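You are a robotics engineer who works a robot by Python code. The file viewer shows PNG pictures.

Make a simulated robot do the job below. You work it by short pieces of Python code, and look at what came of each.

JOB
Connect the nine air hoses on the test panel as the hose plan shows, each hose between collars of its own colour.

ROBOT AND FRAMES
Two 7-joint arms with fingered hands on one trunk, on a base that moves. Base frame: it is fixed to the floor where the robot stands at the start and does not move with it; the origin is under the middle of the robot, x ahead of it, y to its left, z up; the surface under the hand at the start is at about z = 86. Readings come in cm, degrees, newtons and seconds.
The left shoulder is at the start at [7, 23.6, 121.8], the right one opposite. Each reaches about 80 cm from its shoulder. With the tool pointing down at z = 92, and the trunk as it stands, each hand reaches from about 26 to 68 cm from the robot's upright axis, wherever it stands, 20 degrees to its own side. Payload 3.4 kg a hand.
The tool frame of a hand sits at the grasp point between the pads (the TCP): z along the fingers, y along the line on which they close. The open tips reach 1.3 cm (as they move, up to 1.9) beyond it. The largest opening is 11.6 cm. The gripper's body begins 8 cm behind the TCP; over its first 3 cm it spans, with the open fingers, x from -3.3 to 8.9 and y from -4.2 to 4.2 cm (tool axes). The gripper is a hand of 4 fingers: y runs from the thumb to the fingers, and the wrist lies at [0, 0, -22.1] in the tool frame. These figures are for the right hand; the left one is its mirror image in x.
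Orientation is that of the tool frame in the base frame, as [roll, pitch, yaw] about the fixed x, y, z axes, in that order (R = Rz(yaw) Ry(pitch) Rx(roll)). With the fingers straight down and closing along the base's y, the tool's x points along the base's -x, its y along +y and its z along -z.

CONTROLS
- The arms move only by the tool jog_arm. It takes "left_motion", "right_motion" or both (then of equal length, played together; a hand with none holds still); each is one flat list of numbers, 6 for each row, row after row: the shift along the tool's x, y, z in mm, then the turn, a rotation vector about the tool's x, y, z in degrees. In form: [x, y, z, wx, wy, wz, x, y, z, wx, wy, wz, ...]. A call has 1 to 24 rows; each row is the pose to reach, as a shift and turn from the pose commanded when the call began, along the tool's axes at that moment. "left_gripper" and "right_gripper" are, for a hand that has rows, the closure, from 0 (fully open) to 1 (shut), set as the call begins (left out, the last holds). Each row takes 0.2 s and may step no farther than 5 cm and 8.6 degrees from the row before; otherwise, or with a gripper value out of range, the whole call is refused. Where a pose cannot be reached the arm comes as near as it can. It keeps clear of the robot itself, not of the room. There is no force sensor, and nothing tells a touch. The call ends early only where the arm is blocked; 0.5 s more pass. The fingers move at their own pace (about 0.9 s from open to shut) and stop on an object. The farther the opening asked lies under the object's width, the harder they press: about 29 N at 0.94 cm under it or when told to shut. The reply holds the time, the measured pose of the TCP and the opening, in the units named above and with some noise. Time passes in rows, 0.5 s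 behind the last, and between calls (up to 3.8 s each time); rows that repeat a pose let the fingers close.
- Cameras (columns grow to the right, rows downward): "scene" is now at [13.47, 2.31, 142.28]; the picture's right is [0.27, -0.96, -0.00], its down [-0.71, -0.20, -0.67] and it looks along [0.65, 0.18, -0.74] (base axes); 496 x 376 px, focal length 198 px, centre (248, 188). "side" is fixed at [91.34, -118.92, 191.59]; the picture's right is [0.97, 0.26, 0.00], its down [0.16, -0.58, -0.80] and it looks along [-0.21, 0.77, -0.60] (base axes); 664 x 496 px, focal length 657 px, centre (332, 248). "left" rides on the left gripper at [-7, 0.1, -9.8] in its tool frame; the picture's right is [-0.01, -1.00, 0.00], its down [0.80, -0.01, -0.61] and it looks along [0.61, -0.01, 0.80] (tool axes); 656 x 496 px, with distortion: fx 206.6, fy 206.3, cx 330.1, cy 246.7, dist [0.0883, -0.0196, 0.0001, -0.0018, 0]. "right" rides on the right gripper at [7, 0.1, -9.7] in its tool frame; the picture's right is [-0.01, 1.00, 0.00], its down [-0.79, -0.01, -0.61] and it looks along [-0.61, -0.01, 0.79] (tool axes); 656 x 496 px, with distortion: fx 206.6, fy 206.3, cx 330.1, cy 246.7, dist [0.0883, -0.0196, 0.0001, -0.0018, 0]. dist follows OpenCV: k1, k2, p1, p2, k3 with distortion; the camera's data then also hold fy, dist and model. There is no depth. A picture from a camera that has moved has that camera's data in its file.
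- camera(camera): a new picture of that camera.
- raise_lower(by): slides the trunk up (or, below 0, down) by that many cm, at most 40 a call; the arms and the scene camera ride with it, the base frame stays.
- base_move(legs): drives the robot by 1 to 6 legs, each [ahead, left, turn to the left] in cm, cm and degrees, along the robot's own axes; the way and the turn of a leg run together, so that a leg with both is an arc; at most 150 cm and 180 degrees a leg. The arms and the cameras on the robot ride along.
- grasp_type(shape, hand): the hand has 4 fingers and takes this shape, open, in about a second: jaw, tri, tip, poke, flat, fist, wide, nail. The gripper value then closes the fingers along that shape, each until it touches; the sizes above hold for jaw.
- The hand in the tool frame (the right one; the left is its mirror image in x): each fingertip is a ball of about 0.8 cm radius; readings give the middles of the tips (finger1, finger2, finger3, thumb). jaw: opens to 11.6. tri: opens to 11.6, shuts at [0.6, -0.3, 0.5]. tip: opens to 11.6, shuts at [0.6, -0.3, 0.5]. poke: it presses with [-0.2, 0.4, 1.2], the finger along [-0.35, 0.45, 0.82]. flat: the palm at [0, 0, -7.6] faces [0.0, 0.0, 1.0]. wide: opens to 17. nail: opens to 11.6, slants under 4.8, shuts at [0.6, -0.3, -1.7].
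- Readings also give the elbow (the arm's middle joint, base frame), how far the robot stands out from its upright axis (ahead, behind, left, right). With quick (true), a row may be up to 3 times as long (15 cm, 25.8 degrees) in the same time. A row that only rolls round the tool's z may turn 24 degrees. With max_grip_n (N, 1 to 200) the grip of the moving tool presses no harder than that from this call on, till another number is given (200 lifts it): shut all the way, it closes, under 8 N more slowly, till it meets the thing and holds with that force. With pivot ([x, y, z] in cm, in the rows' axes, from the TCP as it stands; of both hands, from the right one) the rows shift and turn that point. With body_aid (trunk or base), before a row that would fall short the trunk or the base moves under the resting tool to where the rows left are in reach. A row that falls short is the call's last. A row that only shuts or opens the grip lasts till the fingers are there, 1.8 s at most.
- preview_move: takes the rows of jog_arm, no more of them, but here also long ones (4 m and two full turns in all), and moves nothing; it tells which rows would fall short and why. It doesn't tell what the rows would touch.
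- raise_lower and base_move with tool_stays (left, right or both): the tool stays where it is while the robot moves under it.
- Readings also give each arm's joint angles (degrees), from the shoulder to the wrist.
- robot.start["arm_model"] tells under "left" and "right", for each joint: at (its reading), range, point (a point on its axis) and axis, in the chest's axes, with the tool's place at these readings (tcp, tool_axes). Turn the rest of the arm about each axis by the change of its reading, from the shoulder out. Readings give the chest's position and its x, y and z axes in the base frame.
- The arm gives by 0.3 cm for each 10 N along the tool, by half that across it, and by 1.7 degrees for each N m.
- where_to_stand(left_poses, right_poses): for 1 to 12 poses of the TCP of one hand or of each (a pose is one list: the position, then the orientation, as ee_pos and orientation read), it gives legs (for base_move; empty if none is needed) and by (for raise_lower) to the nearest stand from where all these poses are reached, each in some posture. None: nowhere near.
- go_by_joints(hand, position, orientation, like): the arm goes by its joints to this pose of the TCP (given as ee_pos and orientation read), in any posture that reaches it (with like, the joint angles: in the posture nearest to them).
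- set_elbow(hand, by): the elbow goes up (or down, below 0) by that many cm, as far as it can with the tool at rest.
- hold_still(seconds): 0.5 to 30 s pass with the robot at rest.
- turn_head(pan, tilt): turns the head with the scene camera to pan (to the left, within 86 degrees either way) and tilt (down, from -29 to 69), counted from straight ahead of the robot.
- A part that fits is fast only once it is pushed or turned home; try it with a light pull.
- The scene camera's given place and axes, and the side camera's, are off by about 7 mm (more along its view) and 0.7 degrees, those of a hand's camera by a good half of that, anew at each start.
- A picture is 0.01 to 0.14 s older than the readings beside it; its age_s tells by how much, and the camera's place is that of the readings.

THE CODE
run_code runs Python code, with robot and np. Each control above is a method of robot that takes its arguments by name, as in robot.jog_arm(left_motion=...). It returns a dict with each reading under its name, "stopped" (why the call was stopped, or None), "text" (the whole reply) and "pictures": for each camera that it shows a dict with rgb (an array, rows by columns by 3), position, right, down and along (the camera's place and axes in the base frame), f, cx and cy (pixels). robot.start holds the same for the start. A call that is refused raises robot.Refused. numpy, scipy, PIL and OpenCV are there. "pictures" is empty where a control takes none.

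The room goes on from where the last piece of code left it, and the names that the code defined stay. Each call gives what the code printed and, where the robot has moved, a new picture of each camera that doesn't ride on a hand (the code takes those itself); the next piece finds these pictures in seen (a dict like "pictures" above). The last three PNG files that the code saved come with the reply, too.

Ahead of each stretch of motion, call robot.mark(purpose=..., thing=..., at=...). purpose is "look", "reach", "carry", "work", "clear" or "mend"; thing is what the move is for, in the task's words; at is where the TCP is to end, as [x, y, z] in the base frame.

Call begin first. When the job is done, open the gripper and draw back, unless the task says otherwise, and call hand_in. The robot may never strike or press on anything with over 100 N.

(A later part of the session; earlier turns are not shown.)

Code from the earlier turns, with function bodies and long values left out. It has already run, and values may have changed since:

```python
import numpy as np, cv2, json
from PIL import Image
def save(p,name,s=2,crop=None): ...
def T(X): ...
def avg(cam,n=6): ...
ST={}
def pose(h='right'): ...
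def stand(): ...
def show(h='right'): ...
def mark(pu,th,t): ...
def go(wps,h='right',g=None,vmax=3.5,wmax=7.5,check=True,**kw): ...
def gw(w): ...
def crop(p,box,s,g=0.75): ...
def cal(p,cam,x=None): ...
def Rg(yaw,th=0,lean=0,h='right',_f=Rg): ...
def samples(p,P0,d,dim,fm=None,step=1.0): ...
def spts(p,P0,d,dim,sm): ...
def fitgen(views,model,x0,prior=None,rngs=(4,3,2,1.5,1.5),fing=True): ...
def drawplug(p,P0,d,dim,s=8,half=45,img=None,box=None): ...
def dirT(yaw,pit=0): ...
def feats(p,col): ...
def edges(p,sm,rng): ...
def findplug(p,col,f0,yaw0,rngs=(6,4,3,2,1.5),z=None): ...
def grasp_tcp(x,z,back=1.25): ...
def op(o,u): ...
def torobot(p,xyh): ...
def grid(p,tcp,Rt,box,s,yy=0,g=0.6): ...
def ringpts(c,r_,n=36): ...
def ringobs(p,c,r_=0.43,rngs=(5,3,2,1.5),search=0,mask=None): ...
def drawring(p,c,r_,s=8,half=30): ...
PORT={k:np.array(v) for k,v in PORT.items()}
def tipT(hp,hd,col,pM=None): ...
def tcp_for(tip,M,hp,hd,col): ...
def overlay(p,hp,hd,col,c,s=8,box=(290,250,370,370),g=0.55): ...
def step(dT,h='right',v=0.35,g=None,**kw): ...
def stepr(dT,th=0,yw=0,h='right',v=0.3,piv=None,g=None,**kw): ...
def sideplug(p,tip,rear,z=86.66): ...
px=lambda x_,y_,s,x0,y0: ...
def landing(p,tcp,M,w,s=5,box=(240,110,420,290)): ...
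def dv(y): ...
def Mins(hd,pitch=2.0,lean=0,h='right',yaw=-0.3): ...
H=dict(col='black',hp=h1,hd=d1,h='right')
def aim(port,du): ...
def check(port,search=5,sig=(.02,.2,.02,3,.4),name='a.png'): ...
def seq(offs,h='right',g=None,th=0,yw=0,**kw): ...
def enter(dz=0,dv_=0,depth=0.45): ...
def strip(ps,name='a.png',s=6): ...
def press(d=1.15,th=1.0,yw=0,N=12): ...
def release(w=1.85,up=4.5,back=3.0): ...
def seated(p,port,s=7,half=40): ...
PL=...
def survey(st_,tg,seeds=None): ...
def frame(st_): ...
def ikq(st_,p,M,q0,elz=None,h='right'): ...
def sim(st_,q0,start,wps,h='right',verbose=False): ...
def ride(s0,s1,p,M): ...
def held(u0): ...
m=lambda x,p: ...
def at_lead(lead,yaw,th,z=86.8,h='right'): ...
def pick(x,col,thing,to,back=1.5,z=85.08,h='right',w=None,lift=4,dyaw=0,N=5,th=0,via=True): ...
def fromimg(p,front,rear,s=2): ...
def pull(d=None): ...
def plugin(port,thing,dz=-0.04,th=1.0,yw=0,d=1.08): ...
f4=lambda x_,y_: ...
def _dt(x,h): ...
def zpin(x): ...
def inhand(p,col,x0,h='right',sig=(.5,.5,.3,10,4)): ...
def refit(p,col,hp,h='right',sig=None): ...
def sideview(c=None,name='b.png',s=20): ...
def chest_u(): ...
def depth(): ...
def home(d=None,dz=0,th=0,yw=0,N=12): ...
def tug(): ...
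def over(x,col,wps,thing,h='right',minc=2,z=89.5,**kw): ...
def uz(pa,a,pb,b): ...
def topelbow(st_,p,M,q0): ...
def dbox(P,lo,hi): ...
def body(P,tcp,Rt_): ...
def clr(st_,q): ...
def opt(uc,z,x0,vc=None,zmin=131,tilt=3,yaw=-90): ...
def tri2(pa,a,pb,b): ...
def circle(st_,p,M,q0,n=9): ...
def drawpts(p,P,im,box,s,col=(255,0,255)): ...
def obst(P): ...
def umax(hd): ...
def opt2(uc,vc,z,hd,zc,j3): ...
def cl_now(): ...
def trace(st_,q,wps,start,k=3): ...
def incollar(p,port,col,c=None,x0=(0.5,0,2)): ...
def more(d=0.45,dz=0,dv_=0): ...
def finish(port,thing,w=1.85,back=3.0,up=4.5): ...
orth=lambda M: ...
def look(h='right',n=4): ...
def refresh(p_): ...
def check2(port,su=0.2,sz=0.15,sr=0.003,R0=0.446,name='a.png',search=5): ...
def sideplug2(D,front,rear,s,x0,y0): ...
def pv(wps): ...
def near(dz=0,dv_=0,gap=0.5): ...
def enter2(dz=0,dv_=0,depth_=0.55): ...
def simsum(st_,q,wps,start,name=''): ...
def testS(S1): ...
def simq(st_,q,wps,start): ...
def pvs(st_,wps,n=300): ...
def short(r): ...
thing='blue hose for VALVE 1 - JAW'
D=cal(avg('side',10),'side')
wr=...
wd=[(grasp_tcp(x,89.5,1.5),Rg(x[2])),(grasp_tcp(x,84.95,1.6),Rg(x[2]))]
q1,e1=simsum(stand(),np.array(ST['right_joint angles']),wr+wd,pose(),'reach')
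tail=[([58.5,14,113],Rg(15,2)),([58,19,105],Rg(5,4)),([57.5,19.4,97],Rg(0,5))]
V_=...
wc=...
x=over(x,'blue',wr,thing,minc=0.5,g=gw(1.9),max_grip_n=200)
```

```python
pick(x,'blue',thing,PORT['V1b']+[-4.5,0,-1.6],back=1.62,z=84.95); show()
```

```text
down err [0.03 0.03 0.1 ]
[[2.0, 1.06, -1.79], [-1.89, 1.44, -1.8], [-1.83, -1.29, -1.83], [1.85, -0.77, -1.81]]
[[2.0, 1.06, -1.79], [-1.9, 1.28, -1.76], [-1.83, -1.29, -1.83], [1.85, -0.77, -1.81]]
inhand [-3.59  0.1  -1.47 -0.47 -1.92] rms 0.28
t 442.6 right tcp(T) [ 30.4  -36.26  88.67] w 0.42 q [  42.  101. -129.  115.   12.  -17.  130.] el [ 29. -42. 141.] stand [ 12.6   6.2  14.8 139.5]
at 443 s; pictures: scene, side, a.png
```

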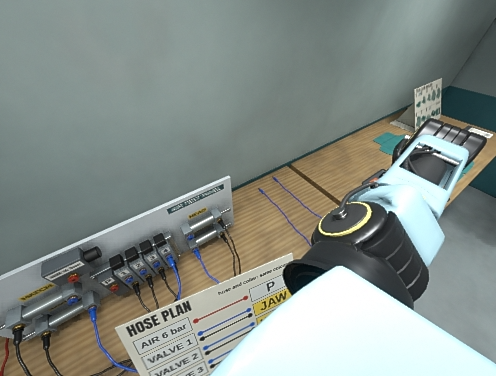

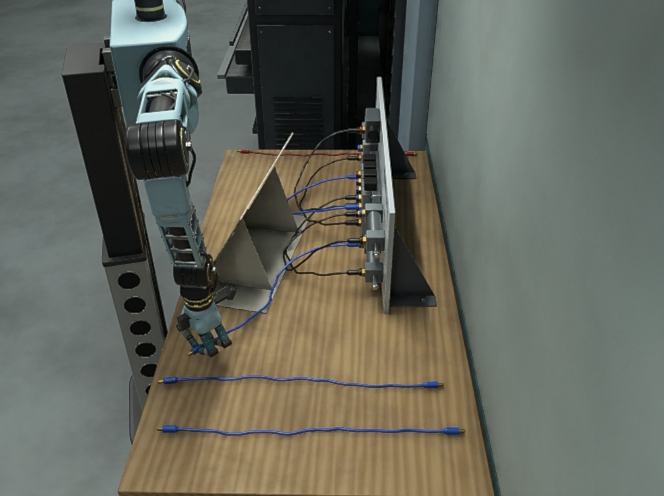

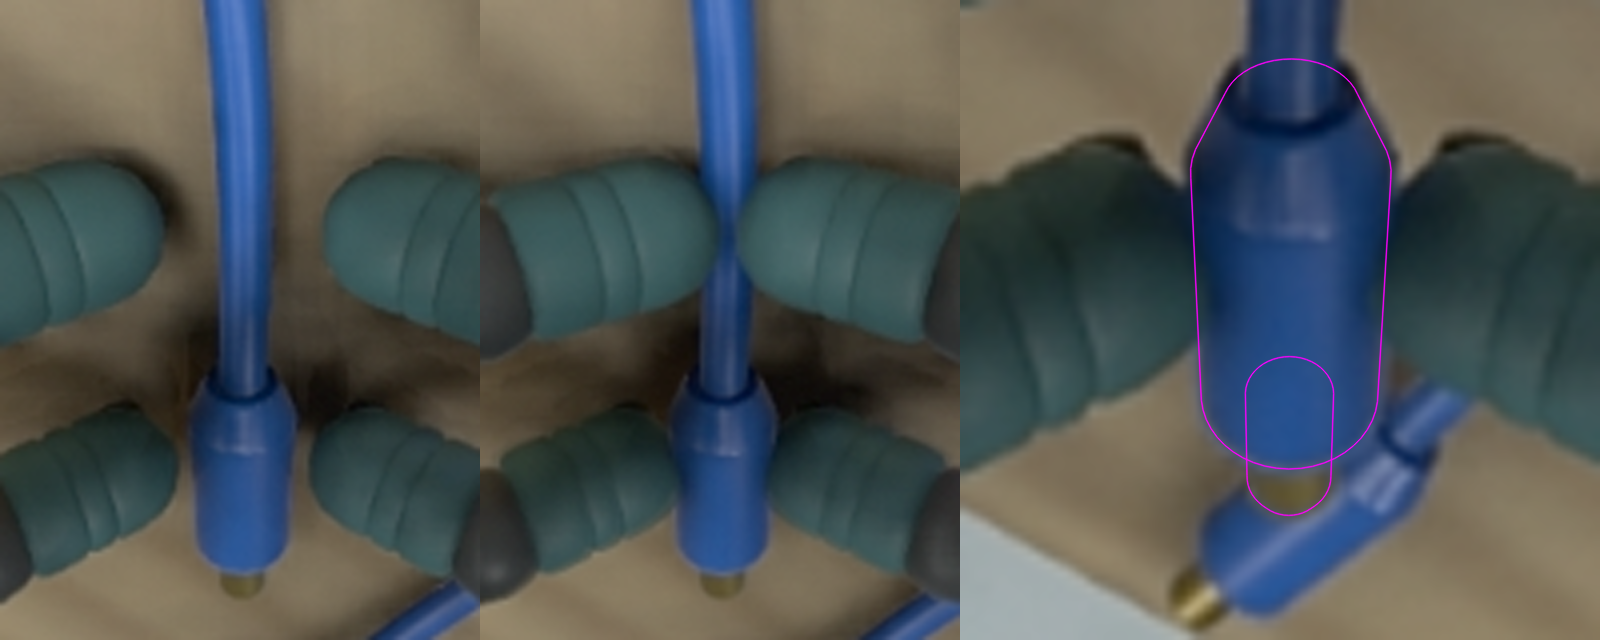

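```python
wc=[([42,-38,94],Rg(-120)),([55,-33,103],Rg(-80)),([58.5,-20,114],Rg(-25)),([59,-2,118],Rg(22)),([59,13,116],Rg(45))]
q2,e2=simsum(stand(),np.array(ST['right_joint angles']),wc,pose(),'carry')
r=go(wc,vmax=3.2); show()
D=cal(avg('side',8),'side'); Image.fromarray(crop(D,(170,90,420,340),4,0.8)).save('a.png')
p=look(); hp,hd,i1=inhand(p,'blue',H['hp']); save(p,'b.png')
```

```text
carry {'err': 0.0, 'panel': 7.5, 'gus': 16.0, 'wall': 24.9, 'sign': 11.2} lim [90. 41. 29. 23. 77.  8. 57.] j6 16.0 q [  70.   22.  -69.   93.   72. -104.  -54.] el [ 51. -16. 132.]
t 450.9 right tcp(T) [ 59.16  12.88 115.96] w 0.38 q [  75.   24.  -74.   95.   78. -100.  -52.] el [ 52. -17. 133.] stand [ 12.6   6.2  14.8 139.1]
inhand [-3.39  0.17 -1.37  0.16 -5.89] rms 0.42
at 451 s; pictures: scene, side, a.png, b.png
```

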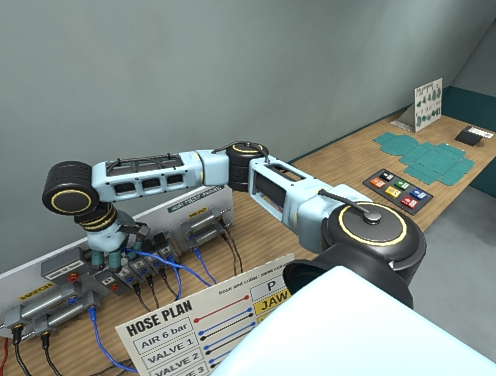

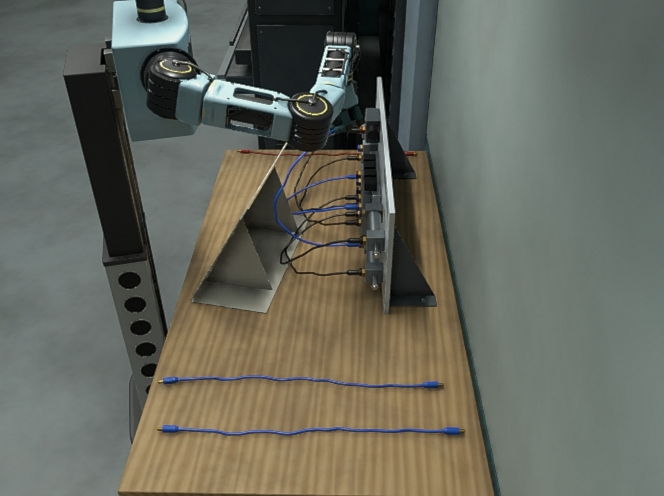

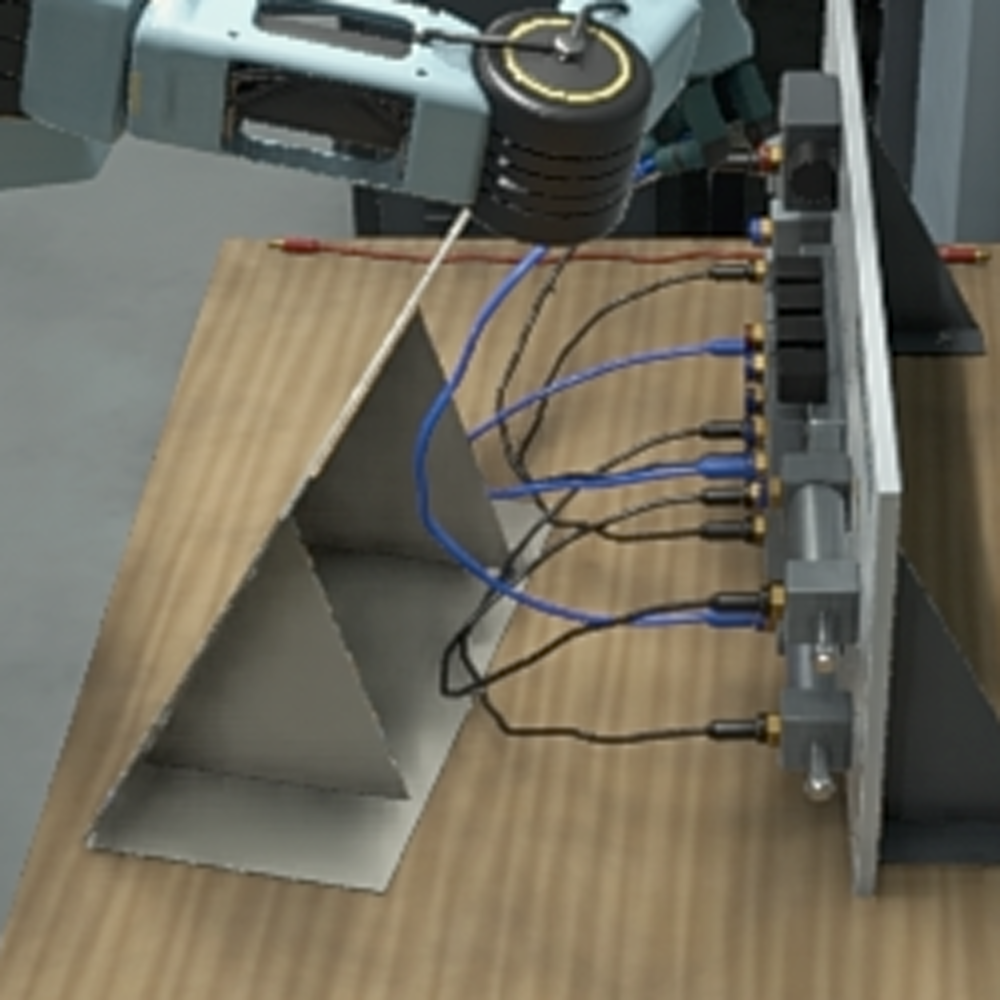

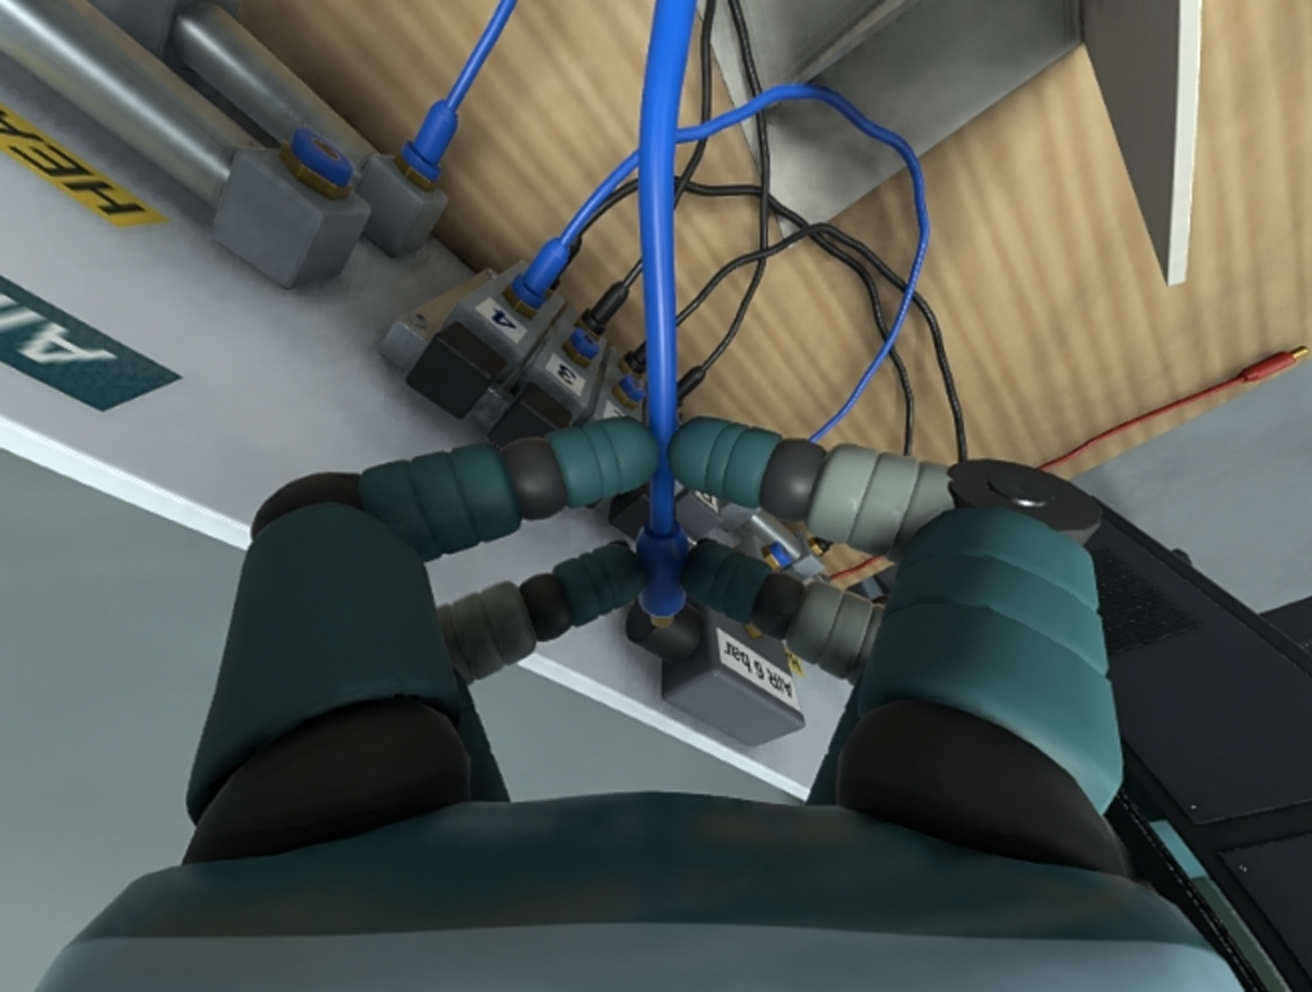

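```python
Image.fromarray(i1).save('c.png')
port='V1b'; PORT['V1b']=np.array([63.9,19.4,97.8]); H['hp'],H['hd']=hp,hd; H['M']=Mins(H['hd'],1.0)
mark('carry',thing,aim(port,-1.5))
w3=[([58.3,17.5,107],Rg(40,2)),([58.0,19.2,100.5],Rg(22,4)),(aim(port,-1.9)+[0,0,1.2],Rg(5,6)),(aim(port,-1.5),H['M'])]
print(aim(port,-1.5)); trace(stand(),np.array(ST['right_joint angles']),w3,pose(),1)
```

```text
hand yaw,tilt [-0.46  6.89]
[57.99 19.26 96.01]
[ 59.  14. 114.] [ 74.  22. -76.  92.  75. -98. -52.] 0.0 [ 52. -16. 133.] {'panel': 8.5, 'gus': 24.5, 'wall': 25.0, 'sign': 13.0}
[ 59.  15. 112.] [ 72.  19. -78.  89.  72. -95. -50.] 0.0 [ 52. -14. 131.] {'panel': 6.0, 'gus': 23.8, 'wall': 25.4, 'sign': 10.3}
[ 58.  17. 109.] [ 70.  16. -80.  86.  69. -91. -49.] 0.0 [ 51. -13. 130.] {'panel': 3.6, 'gus': 23.2, 'wall': 25.8, 'sign': 7.7}
[ 58.  18. 106.] [ 67.  14. -81.  83.  66. -88. -45.] 0.0 [ 51. -12. 129.] {'panel': 2.0, 'gus': 22.8, 'wall': 26.1, 'sign': 5.4}
[ 58.  19. 103.] [ 65.  12. -83.  79.  63. -85. -38.] 0.0 [ 50. -11. 128.] {'panel': 2.0, 'gus': 22.6, 'wall': 26.5, 'sign': 3.7}
[ 58.  19. 101.] [ 62.  10. -84.  77.  60. -83. -31.] 0.0 [ 49. -11. 127.] {'panel': 2.4, 'gus': 22.4, 'wall': 26.9, 'sign': 3.4}
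[58. 19. 99.] [ 60.  10. -84.  76.  57. -82. -24.] 0.0 [ 49. -10. 126.] {'panel': 3.0, 'gus': 22.3, 'wall': 27.5, 'sign': 3.4}
[58. 19. 98.] [ 59.   9. -84.  75.  55. -81. -16.] 0.0 [ 48. -10. 125.] {'panel': 3.6, 'gus': 22.3, 'wall': 28.1, 'sign': 3.5}
[58. 19. 97.] [ 57.   8. -84.  73.  53. -80. -11.] 0.0 [ 48. -10. 125.] {'panel': 3.8, 'gus': 22.4, 'wall': 28.3, 'sign': 3.9}
[58. 19. 96.] [ 57.   7. -84.  71.  52. -80.  -8.] 0.0 [ 48. -10. 124.] {'panel': 3.7, 'gus': 22.5, 'wall': 28.2, 'sign': 4.3}
at 451 s; pictures: c.png
```

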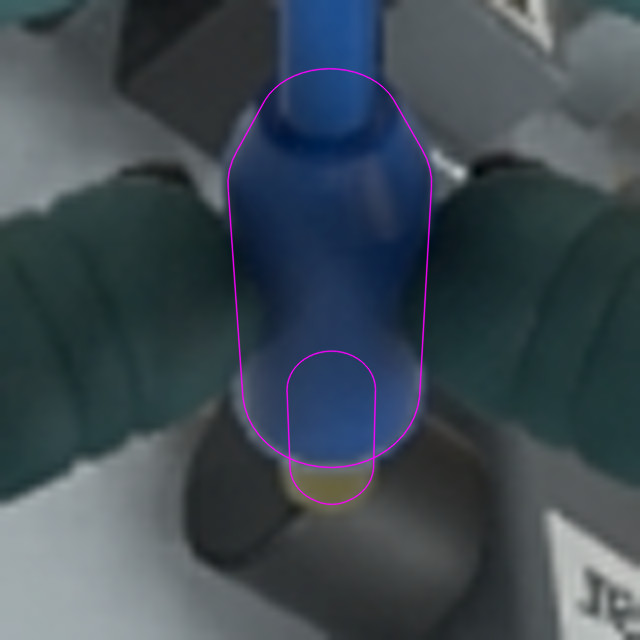

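```python
w3=[([58.1,17.5,107],Rg(38,2)),([57.9,19.2,100.5],Rg(22,4)),(aim(port,-1.9)+[0,0,1.2],Rg(5,6)),(aim(port,-1.6),H['M'])]
r=go(w3,vmax=2.6,wmax=6); show(); print(cl_now()); check2(port); sideview()
```

```text
t 453.7 right tcp(T) [57.85 19.09 96.3 ] w 0.37 q [ 56.   8. -85.  74.  50. -81.  -7.] el [ 48. -10. 124.] stand [ 12.6   6.2  14.8 139.3]
{'panel': 4.5, 'gus': 22.4, 'wall': 29.0, 'sign': 3.5}
inhand [-3.37  0.13 -1.38 -0.94 -5.82] rms 0.31
ring at fixed u [63.9  19.48 97.87] r 0.449 w 0.94 -> ring [63.83 19.48 97.9 ] tip-ring [-1.55 -0.2   0.22] dir [ 1.   -0.02  0.02]
at 454 s; pictures: scene, side, a.png, b.png
```

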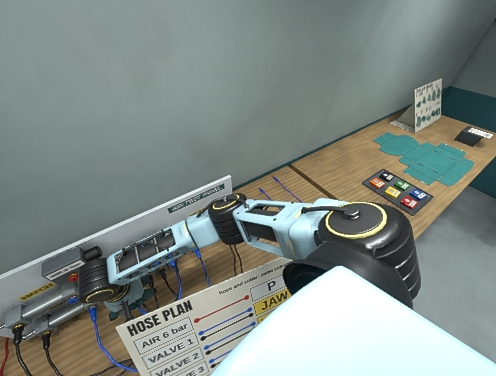

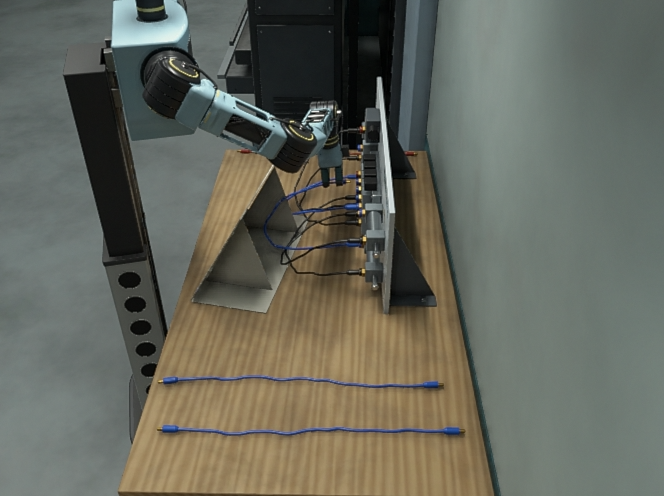

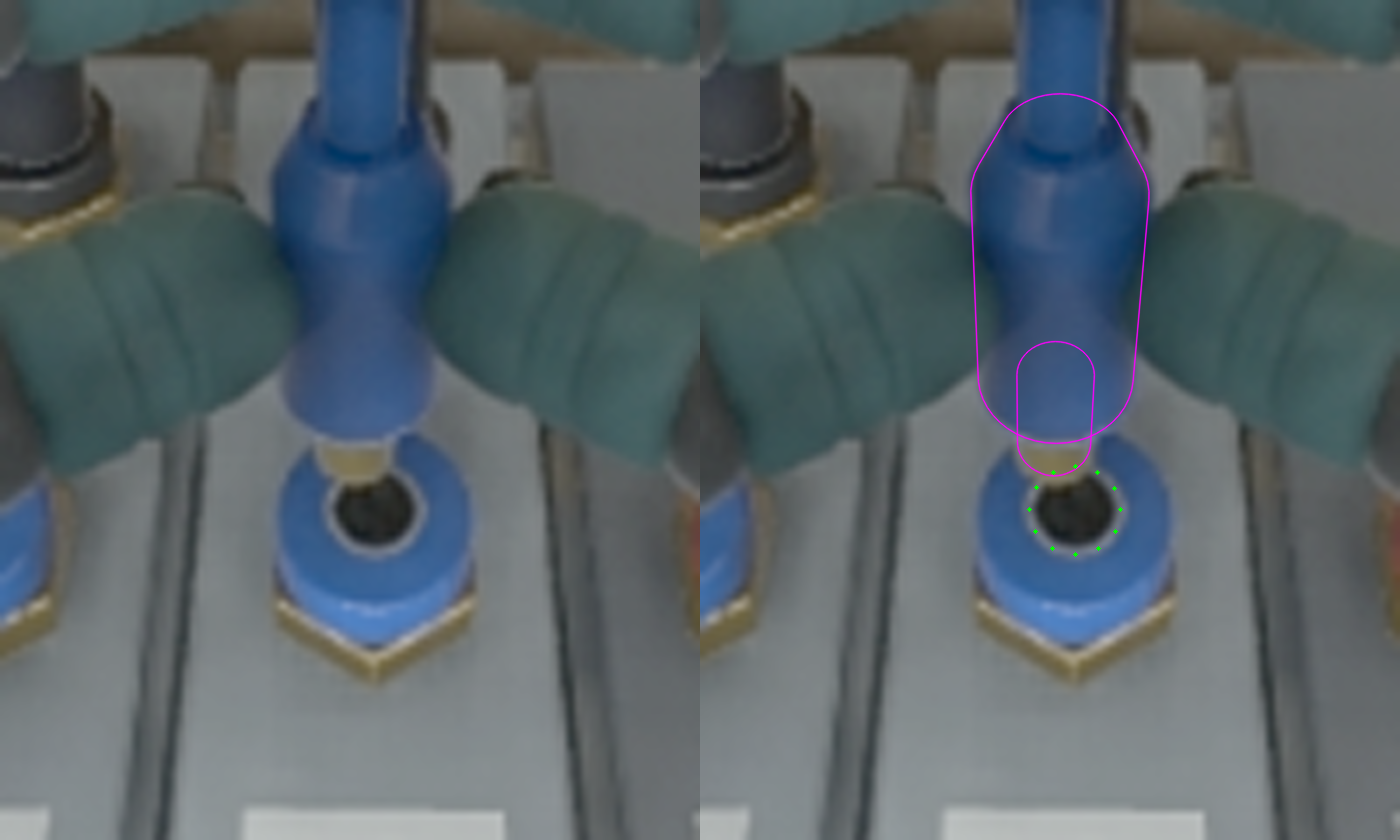

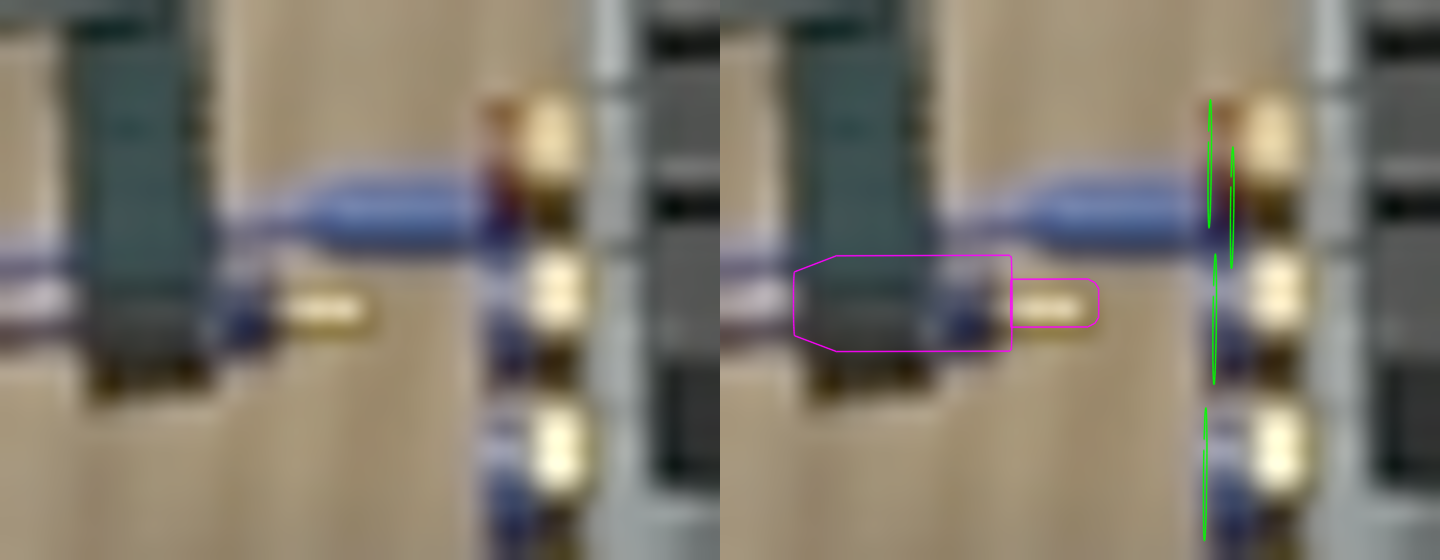

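```python
mark('work',thing,aim(port,1.2)); near(dz=-0.06,gap=0.4); sideview()
```

```text
lag [-0.02  0.2   0.26] sum [-0.53  0.05  0.04] rot [-0.01  0.06 -0.1 ] tcp [59.07 19.17 95.77]
ring [63.83 19.46 97.81] r 0.456 w 0.61 tip-ring [-0.33 -0.1  -0.15]
at 455 s; pictures: scene, side, a.png, b.png
```

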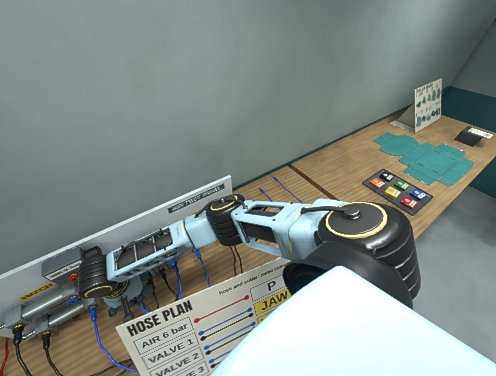

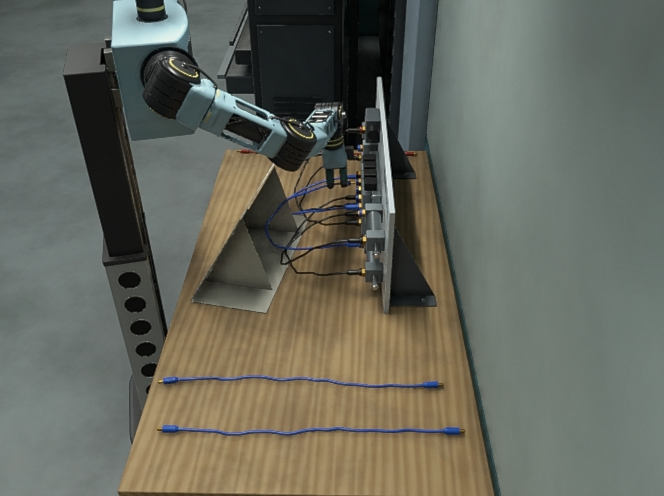

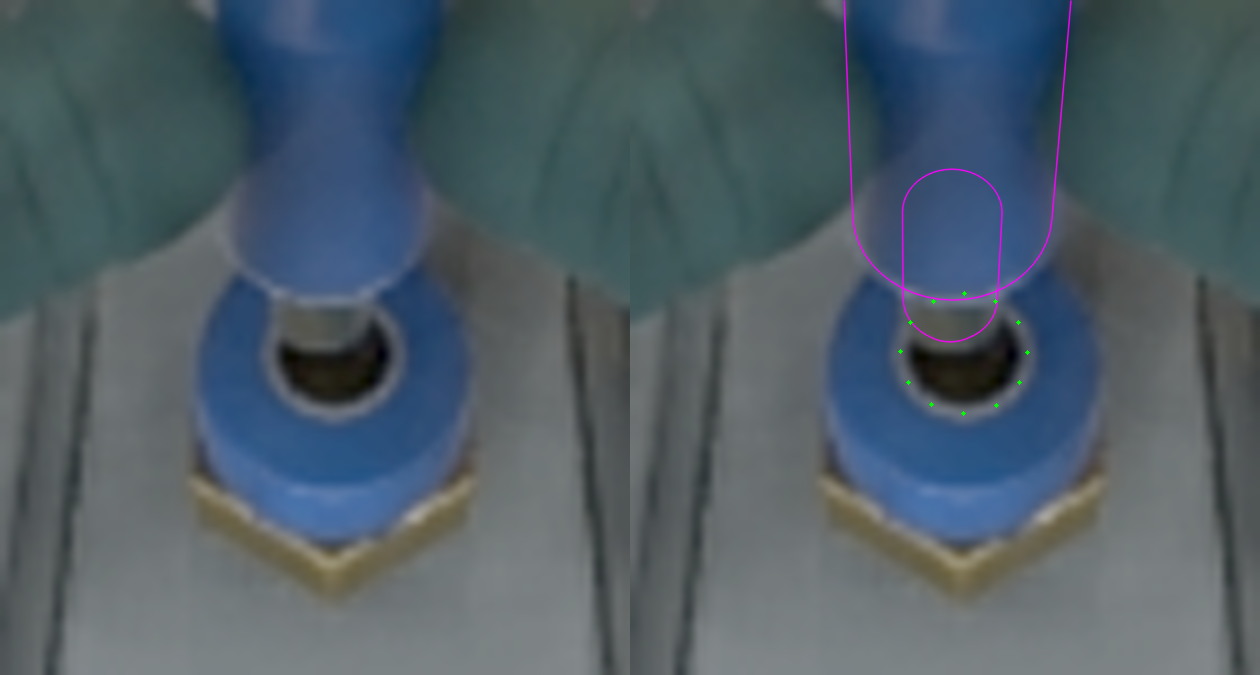

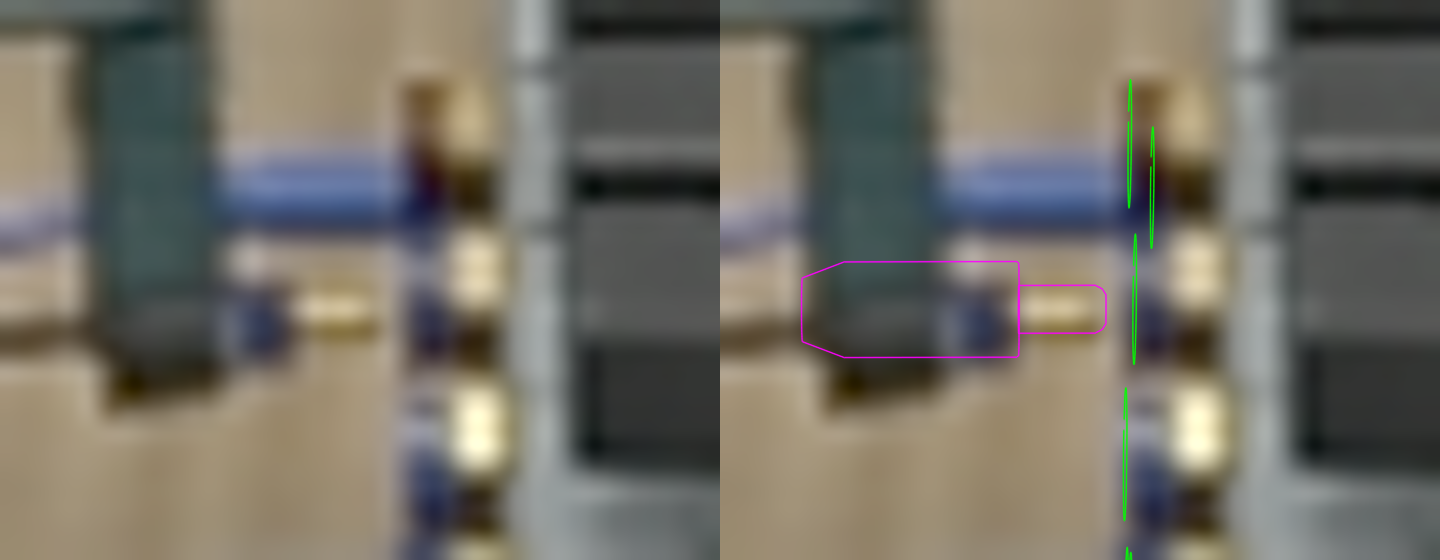

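```python
enter2(dz=-0.05,dv_=-0.02)
```

```text
lag [ 0.28 -0.12  0.04] sum [ 0.28 -0.12  0.04] rot [-0.02  0.02 -0.  ] tcp [59.72 19.46 95.91]
depth 0.2539983830776009 trunk -0.17461430171916703
at 456 s; pictures: scene, side, a.png
```

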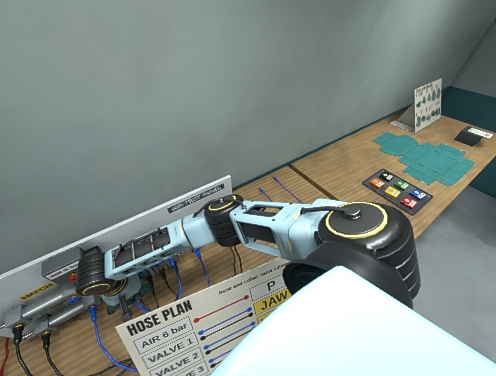

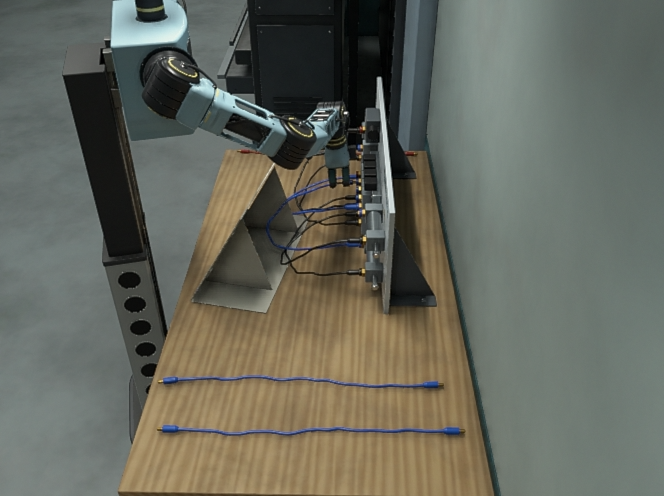

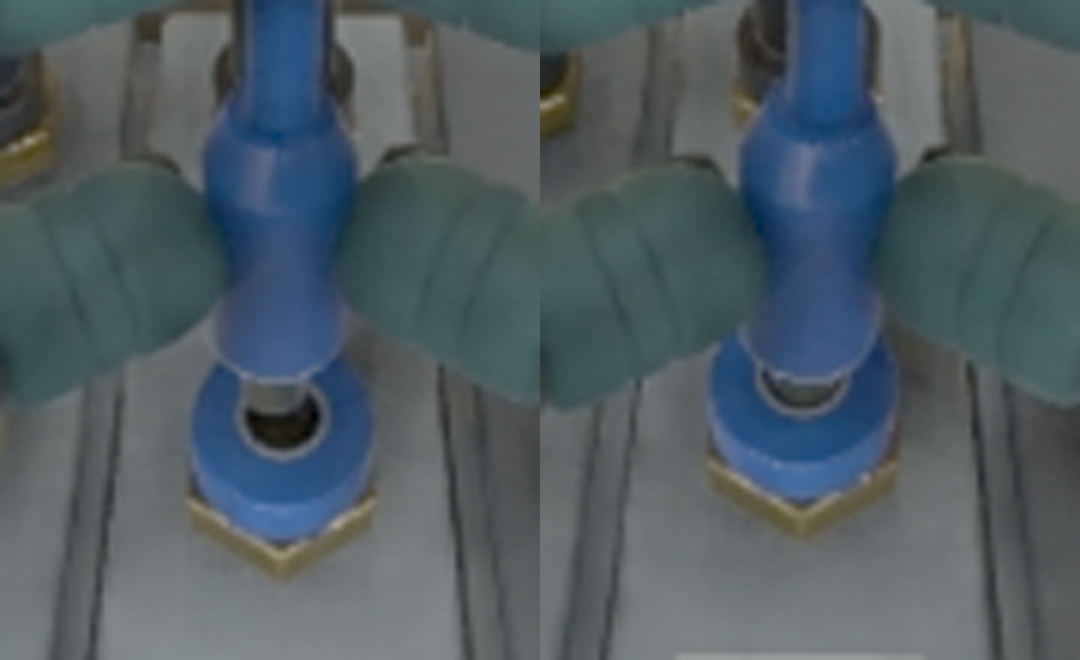

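```python
def home(d=None,dz=0,dv_=0,th=0,yw=0,N=12):
    h=H['h']; d=(1.2-depth())+0.6 if d is None else d
    seq([[d*f,dv_*min(1,3*f),dz*min(1,2*f)] for f in(0.1,0.35,0.6,0.85,1.0)],h,g=1.0,th=th,yw=yw,max_grip_n=N); print('depth',round(depth(),2),'trunk',round(chest_u()-H['cu'],2))
    H['v2']=look(h); strip([H['v1'],H['v2']])
home(d=1.5,dv_=-0.08)
```

```text
lag [ 0.39  0.1  -0.19] sum [ 0.67 -0.02 -0.15] rot [-0.   -0.38 -0.08] tcp [60.81 19.3  96.13]
depth 1.35 trunk -0.54
at 458 s; pictures: scene, side, a.png
```

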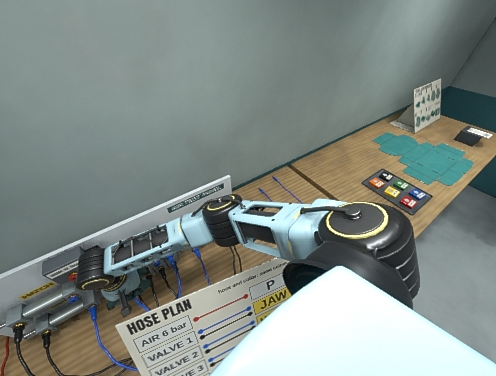

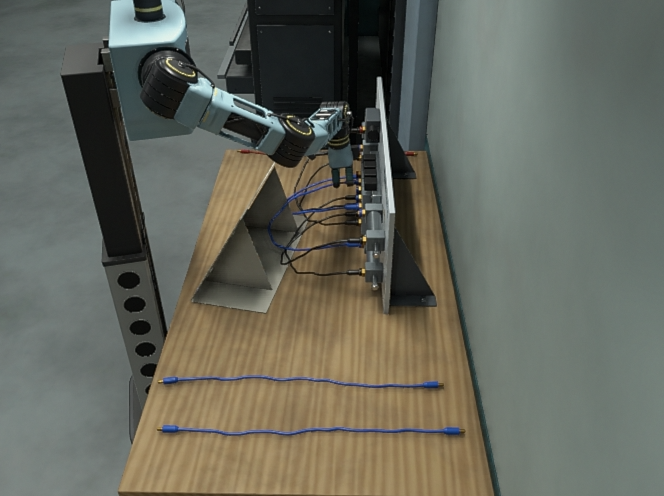

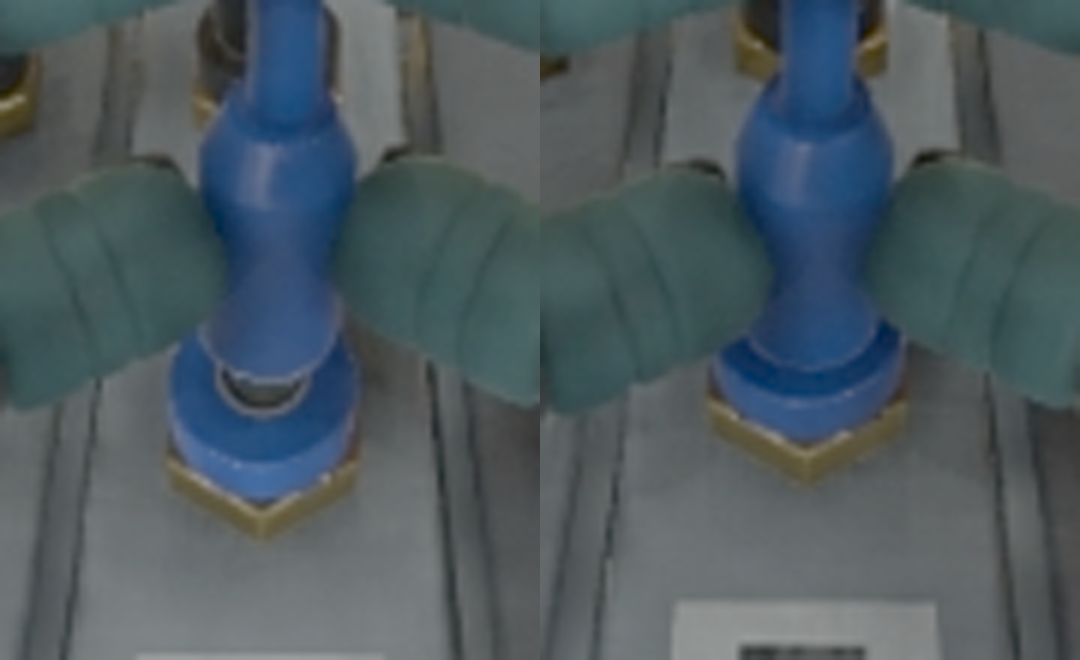

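```python
ok=finish(port,thing,w=1.8,back=1.2,up=4.0); print(cl_now())
```

```text
lag [-1.13  0.07 -0.13] sum [-0.45  0.05 -0.29] rot [-0.03  0.3   0.12] tcp [60.48 19.31 96.08]
gave 0.41 trunk 0.11
True
t 460.9 right tcp(T) [58.78 19.21 99.87] w 1.82 q [ 60.   9. -83.  77.  54. -84.  -7.] el [ 49. -10. 126.] stand [ 12.6   6.2  14.8 139.3]
{'panel': 3.5, 'gus': 22.5, 'wall': 28.0, 'sign': 2.5}
at 461 s; pictures: scene, side, a.png, b.png
```

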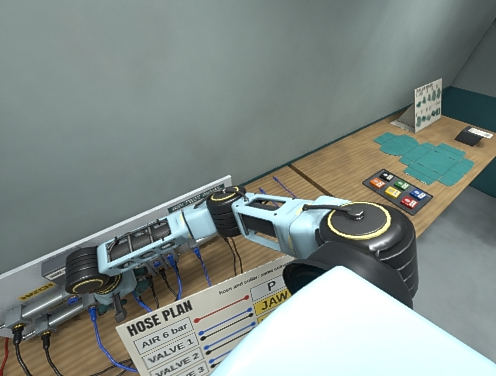

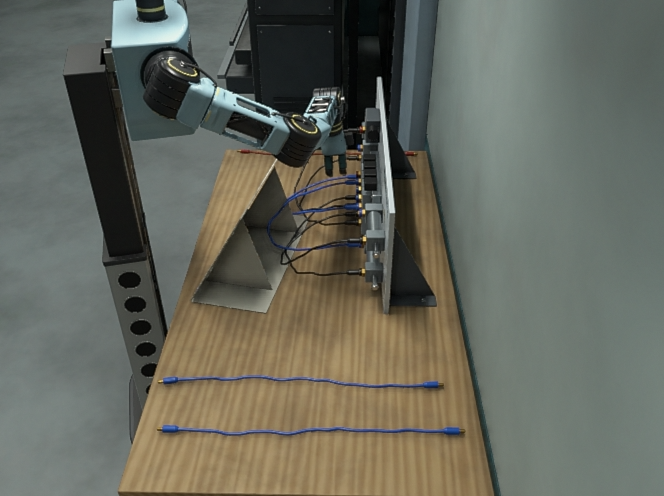

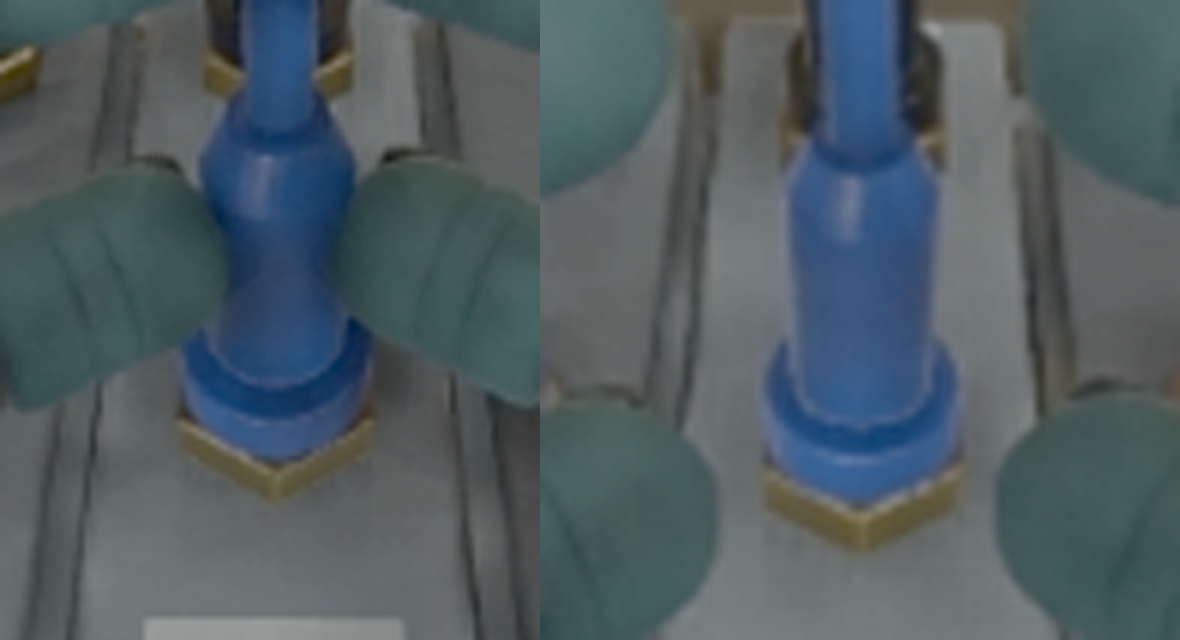

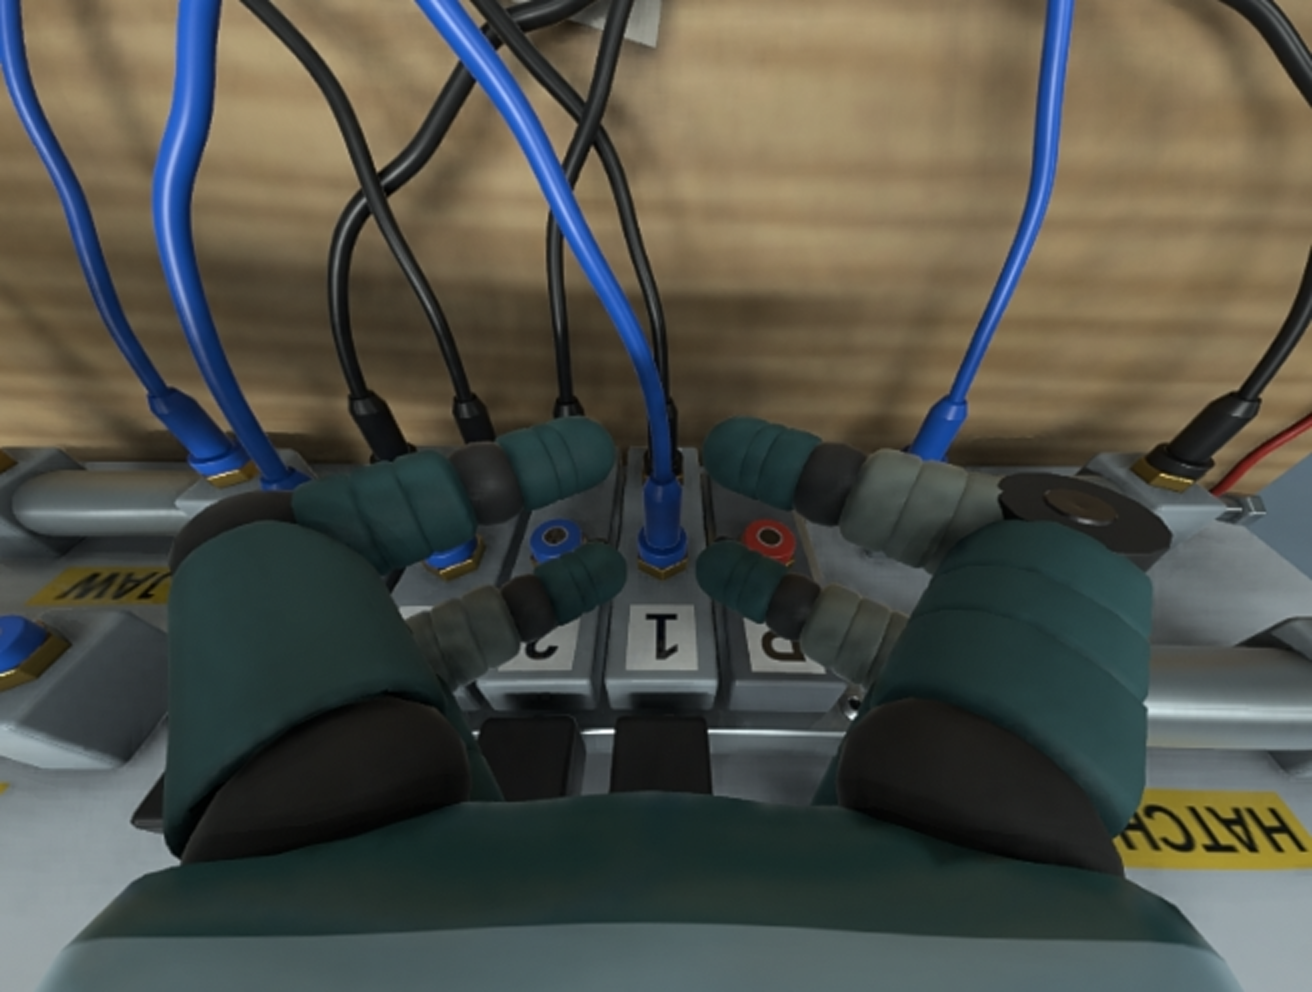

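```python
PORT['V1b']=np.array([63.9,19.42,97.8]); PORT['V3b']=np.array([63.9,11.05,97.8]); PORT['V2b']=np.array([63.9,15.24,97.8]); PORT['HEADb']=np.array([64.25,-1.8,101.6])
xC=PL['bCfar'].copy()
def whole(yw,nu,nv):
    return [([60,0,119],Rg(10)),([66,-25,117],Rg(0)),(grasp_tcp(xC,89.5,1.5),Rg(0)),(grasp_tcp(xC,84.95,1.6),Rg(0)),([73,-41,103],Rg(5)),([62,-25,116],Rg(25)),([56.5,-4,112],Rg(10)),([60.5,-1.8,100],Rg(0,5)),
     ([57,-10,107],Rg(-15)),([54,-27,105],Rg(-55)),([45,-38,97],Rg(-95)),([nu,nv,89.5],Rg(yw)),([nu,nv,85],Rg(yw)),([nu,nv,89],Rg(yw)),([43,-41,94],Rg(-110)),([56,-33,103],Rg(-80)),([59,-20,114],Rg(-25)),([59,3,117],Rg(35)),([58,11,102],Rg(20,4)),([60.5,11,96],Rg(0,7))]
for st_ in [(19,-9,20),(18.5,-7,24),(18.5,-9,25),(18,-8,30),(19.5,-7,18),(19.5,-10,22),(19.5,-5,22)]:
    st_=st_+(139.4,); print(st_,round(umax(st_[2]),1),[short(pvs(st_,whole(*a))).replace('(1 is at the shoulder)','')[:80] for a in [(-135,31,-41),(-150,28,-42)]])
```

```text
(19, -9, 20, 139.4) 20.5 ['row 11 (row 11: joint 4 at its end ; short by 15.3 cm and 37.0 degrees; another ', 'row 11, 12, 13, 14, 15 (row 11: joint 4 at its end ; short by 15.3 cm and 37.0 d']
(18.5, -7, 24, 139.4) 19.7 ['row 10, 11, 12, 13, 14 (row 10: joint 4 at its end ; short by 4.7 cm and 11.0 de', 'row 10, 11, 12, 13, 14, 15 (row 10: joint 4 at its end ; short by 4.7 cm and 11.']
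(18.5, -9, 25, 139.4) 19.5 ['row 10, 11, 12, 13, 14, 15 (row 10: joint 4 at its end ; short by 4.7 cm and 11.', 'row 10, 11, 12, 13, 14, 15 (row 10: joint 4 at its end ; short by 4.7 cm and 11.']
(18, -8, 30, 139.4) 18.5 ['row 10, 11, 12, 13, 14, 15, 16, 17 (row 10: joint 4 at its end ; short by 9.2 cm', 'row 10, 11, 12, 13, 14, 15, 17 (row 10: joint 4 at its end ; short by 9.2 cm and']
(19.5, -7, 18, 139.4) 20.9 ['row 11 (row 11: joint 4 at its end ; short by 14.2 cm and 35.0 degrees; another ', 'row 11, 12, 13, 14 (row 11: joint 4 at its end ; short by 14.2 cm and 35.0 degre']
(19.5, -10, 22, 139.4) 20.1 ['row 10, 11, 12, 13, 14, 15 (row 10: joint 4 at its end ; short by 3.6 cm and 8.0', 'row 10, 11, 12, 13, 14, 15 (row 10: joint 4 at its end ; short by 3.6 cm and 8.0']
(19.5, -5, 22, 139.4) 20.1 ['row 10, 11, 12, 14, 15, 18, 19, 20 (row 10: joint 4 at its end ; short by 6.8 cm', 'row 10, 11, 12, 13, 14, 15, 18, 19, 20 (row 10: joint 4 at its end ; short by 6.']
at 461 s; pictures: scene, side
```

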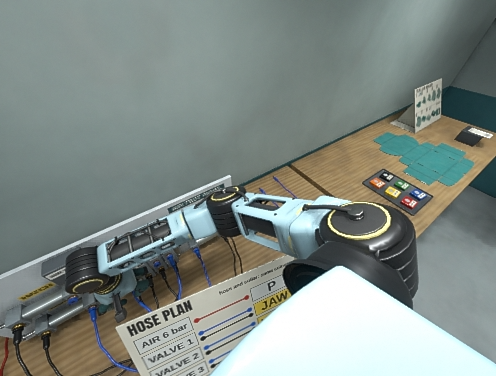

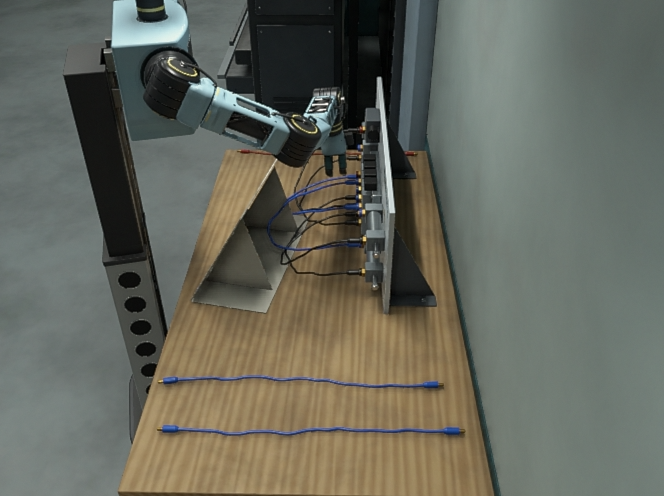

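```python
thing='blue hose for VALVE 3 - HEAD'
SR=(17.6,-8.5,31,139.4)
w0=[([59.2,18.5,104],Rg(10,3)),([59,14,113],Rg(10,0)),([57.5,0,120],Rg(-5)),([56.5,-14,120],Rg(-15))]
q1,e1=simsum(stand(),np.array(ST['right_joint angles']),w0,pose(),'lift')
e2=ride(stand(),SR,*e1); print(T(e2[0]))
w1=[([70,-31,116],Rg(0)),([74,-41,103],Rg(0)),(grasp_tcp(xC,89.5,1.5),Rg(xC[2])),(grasp_tcp(xC,84.95,1.6),Rg(xC[2]))]
q2,e3=simsum(SR,q1,w1,e2,'reach'); print(short(pvs(SR,[(T(e2[0]),e2[1])]+w1)))
```

```text
lift {'err': 0.0, 'panel': 1.6, 'gus': 22.3, 'wall': 25.1, 'sign': 2.8} lim [100.  32.  65.  18.  74.   7. 152.] j6 85.0 q [ 62.  79. -55. 126.  90. -99. -15.] el [ 39. -39. 137.]
[ 65.4  -15.71 120.1 ]
reach {'err': 0.0, 'panel': 10.1, 'gus': 18.4, 'wall': 7.3, 'sign': 19.9} lim [102.  41.  61.  18.  52.  18.  82.] j6 44.0 q [ 36.  66. -85.  45. 112. -44. -90.] el [ 55. -41. 128.]
OK
at 461 s; pictures: scene, side
```

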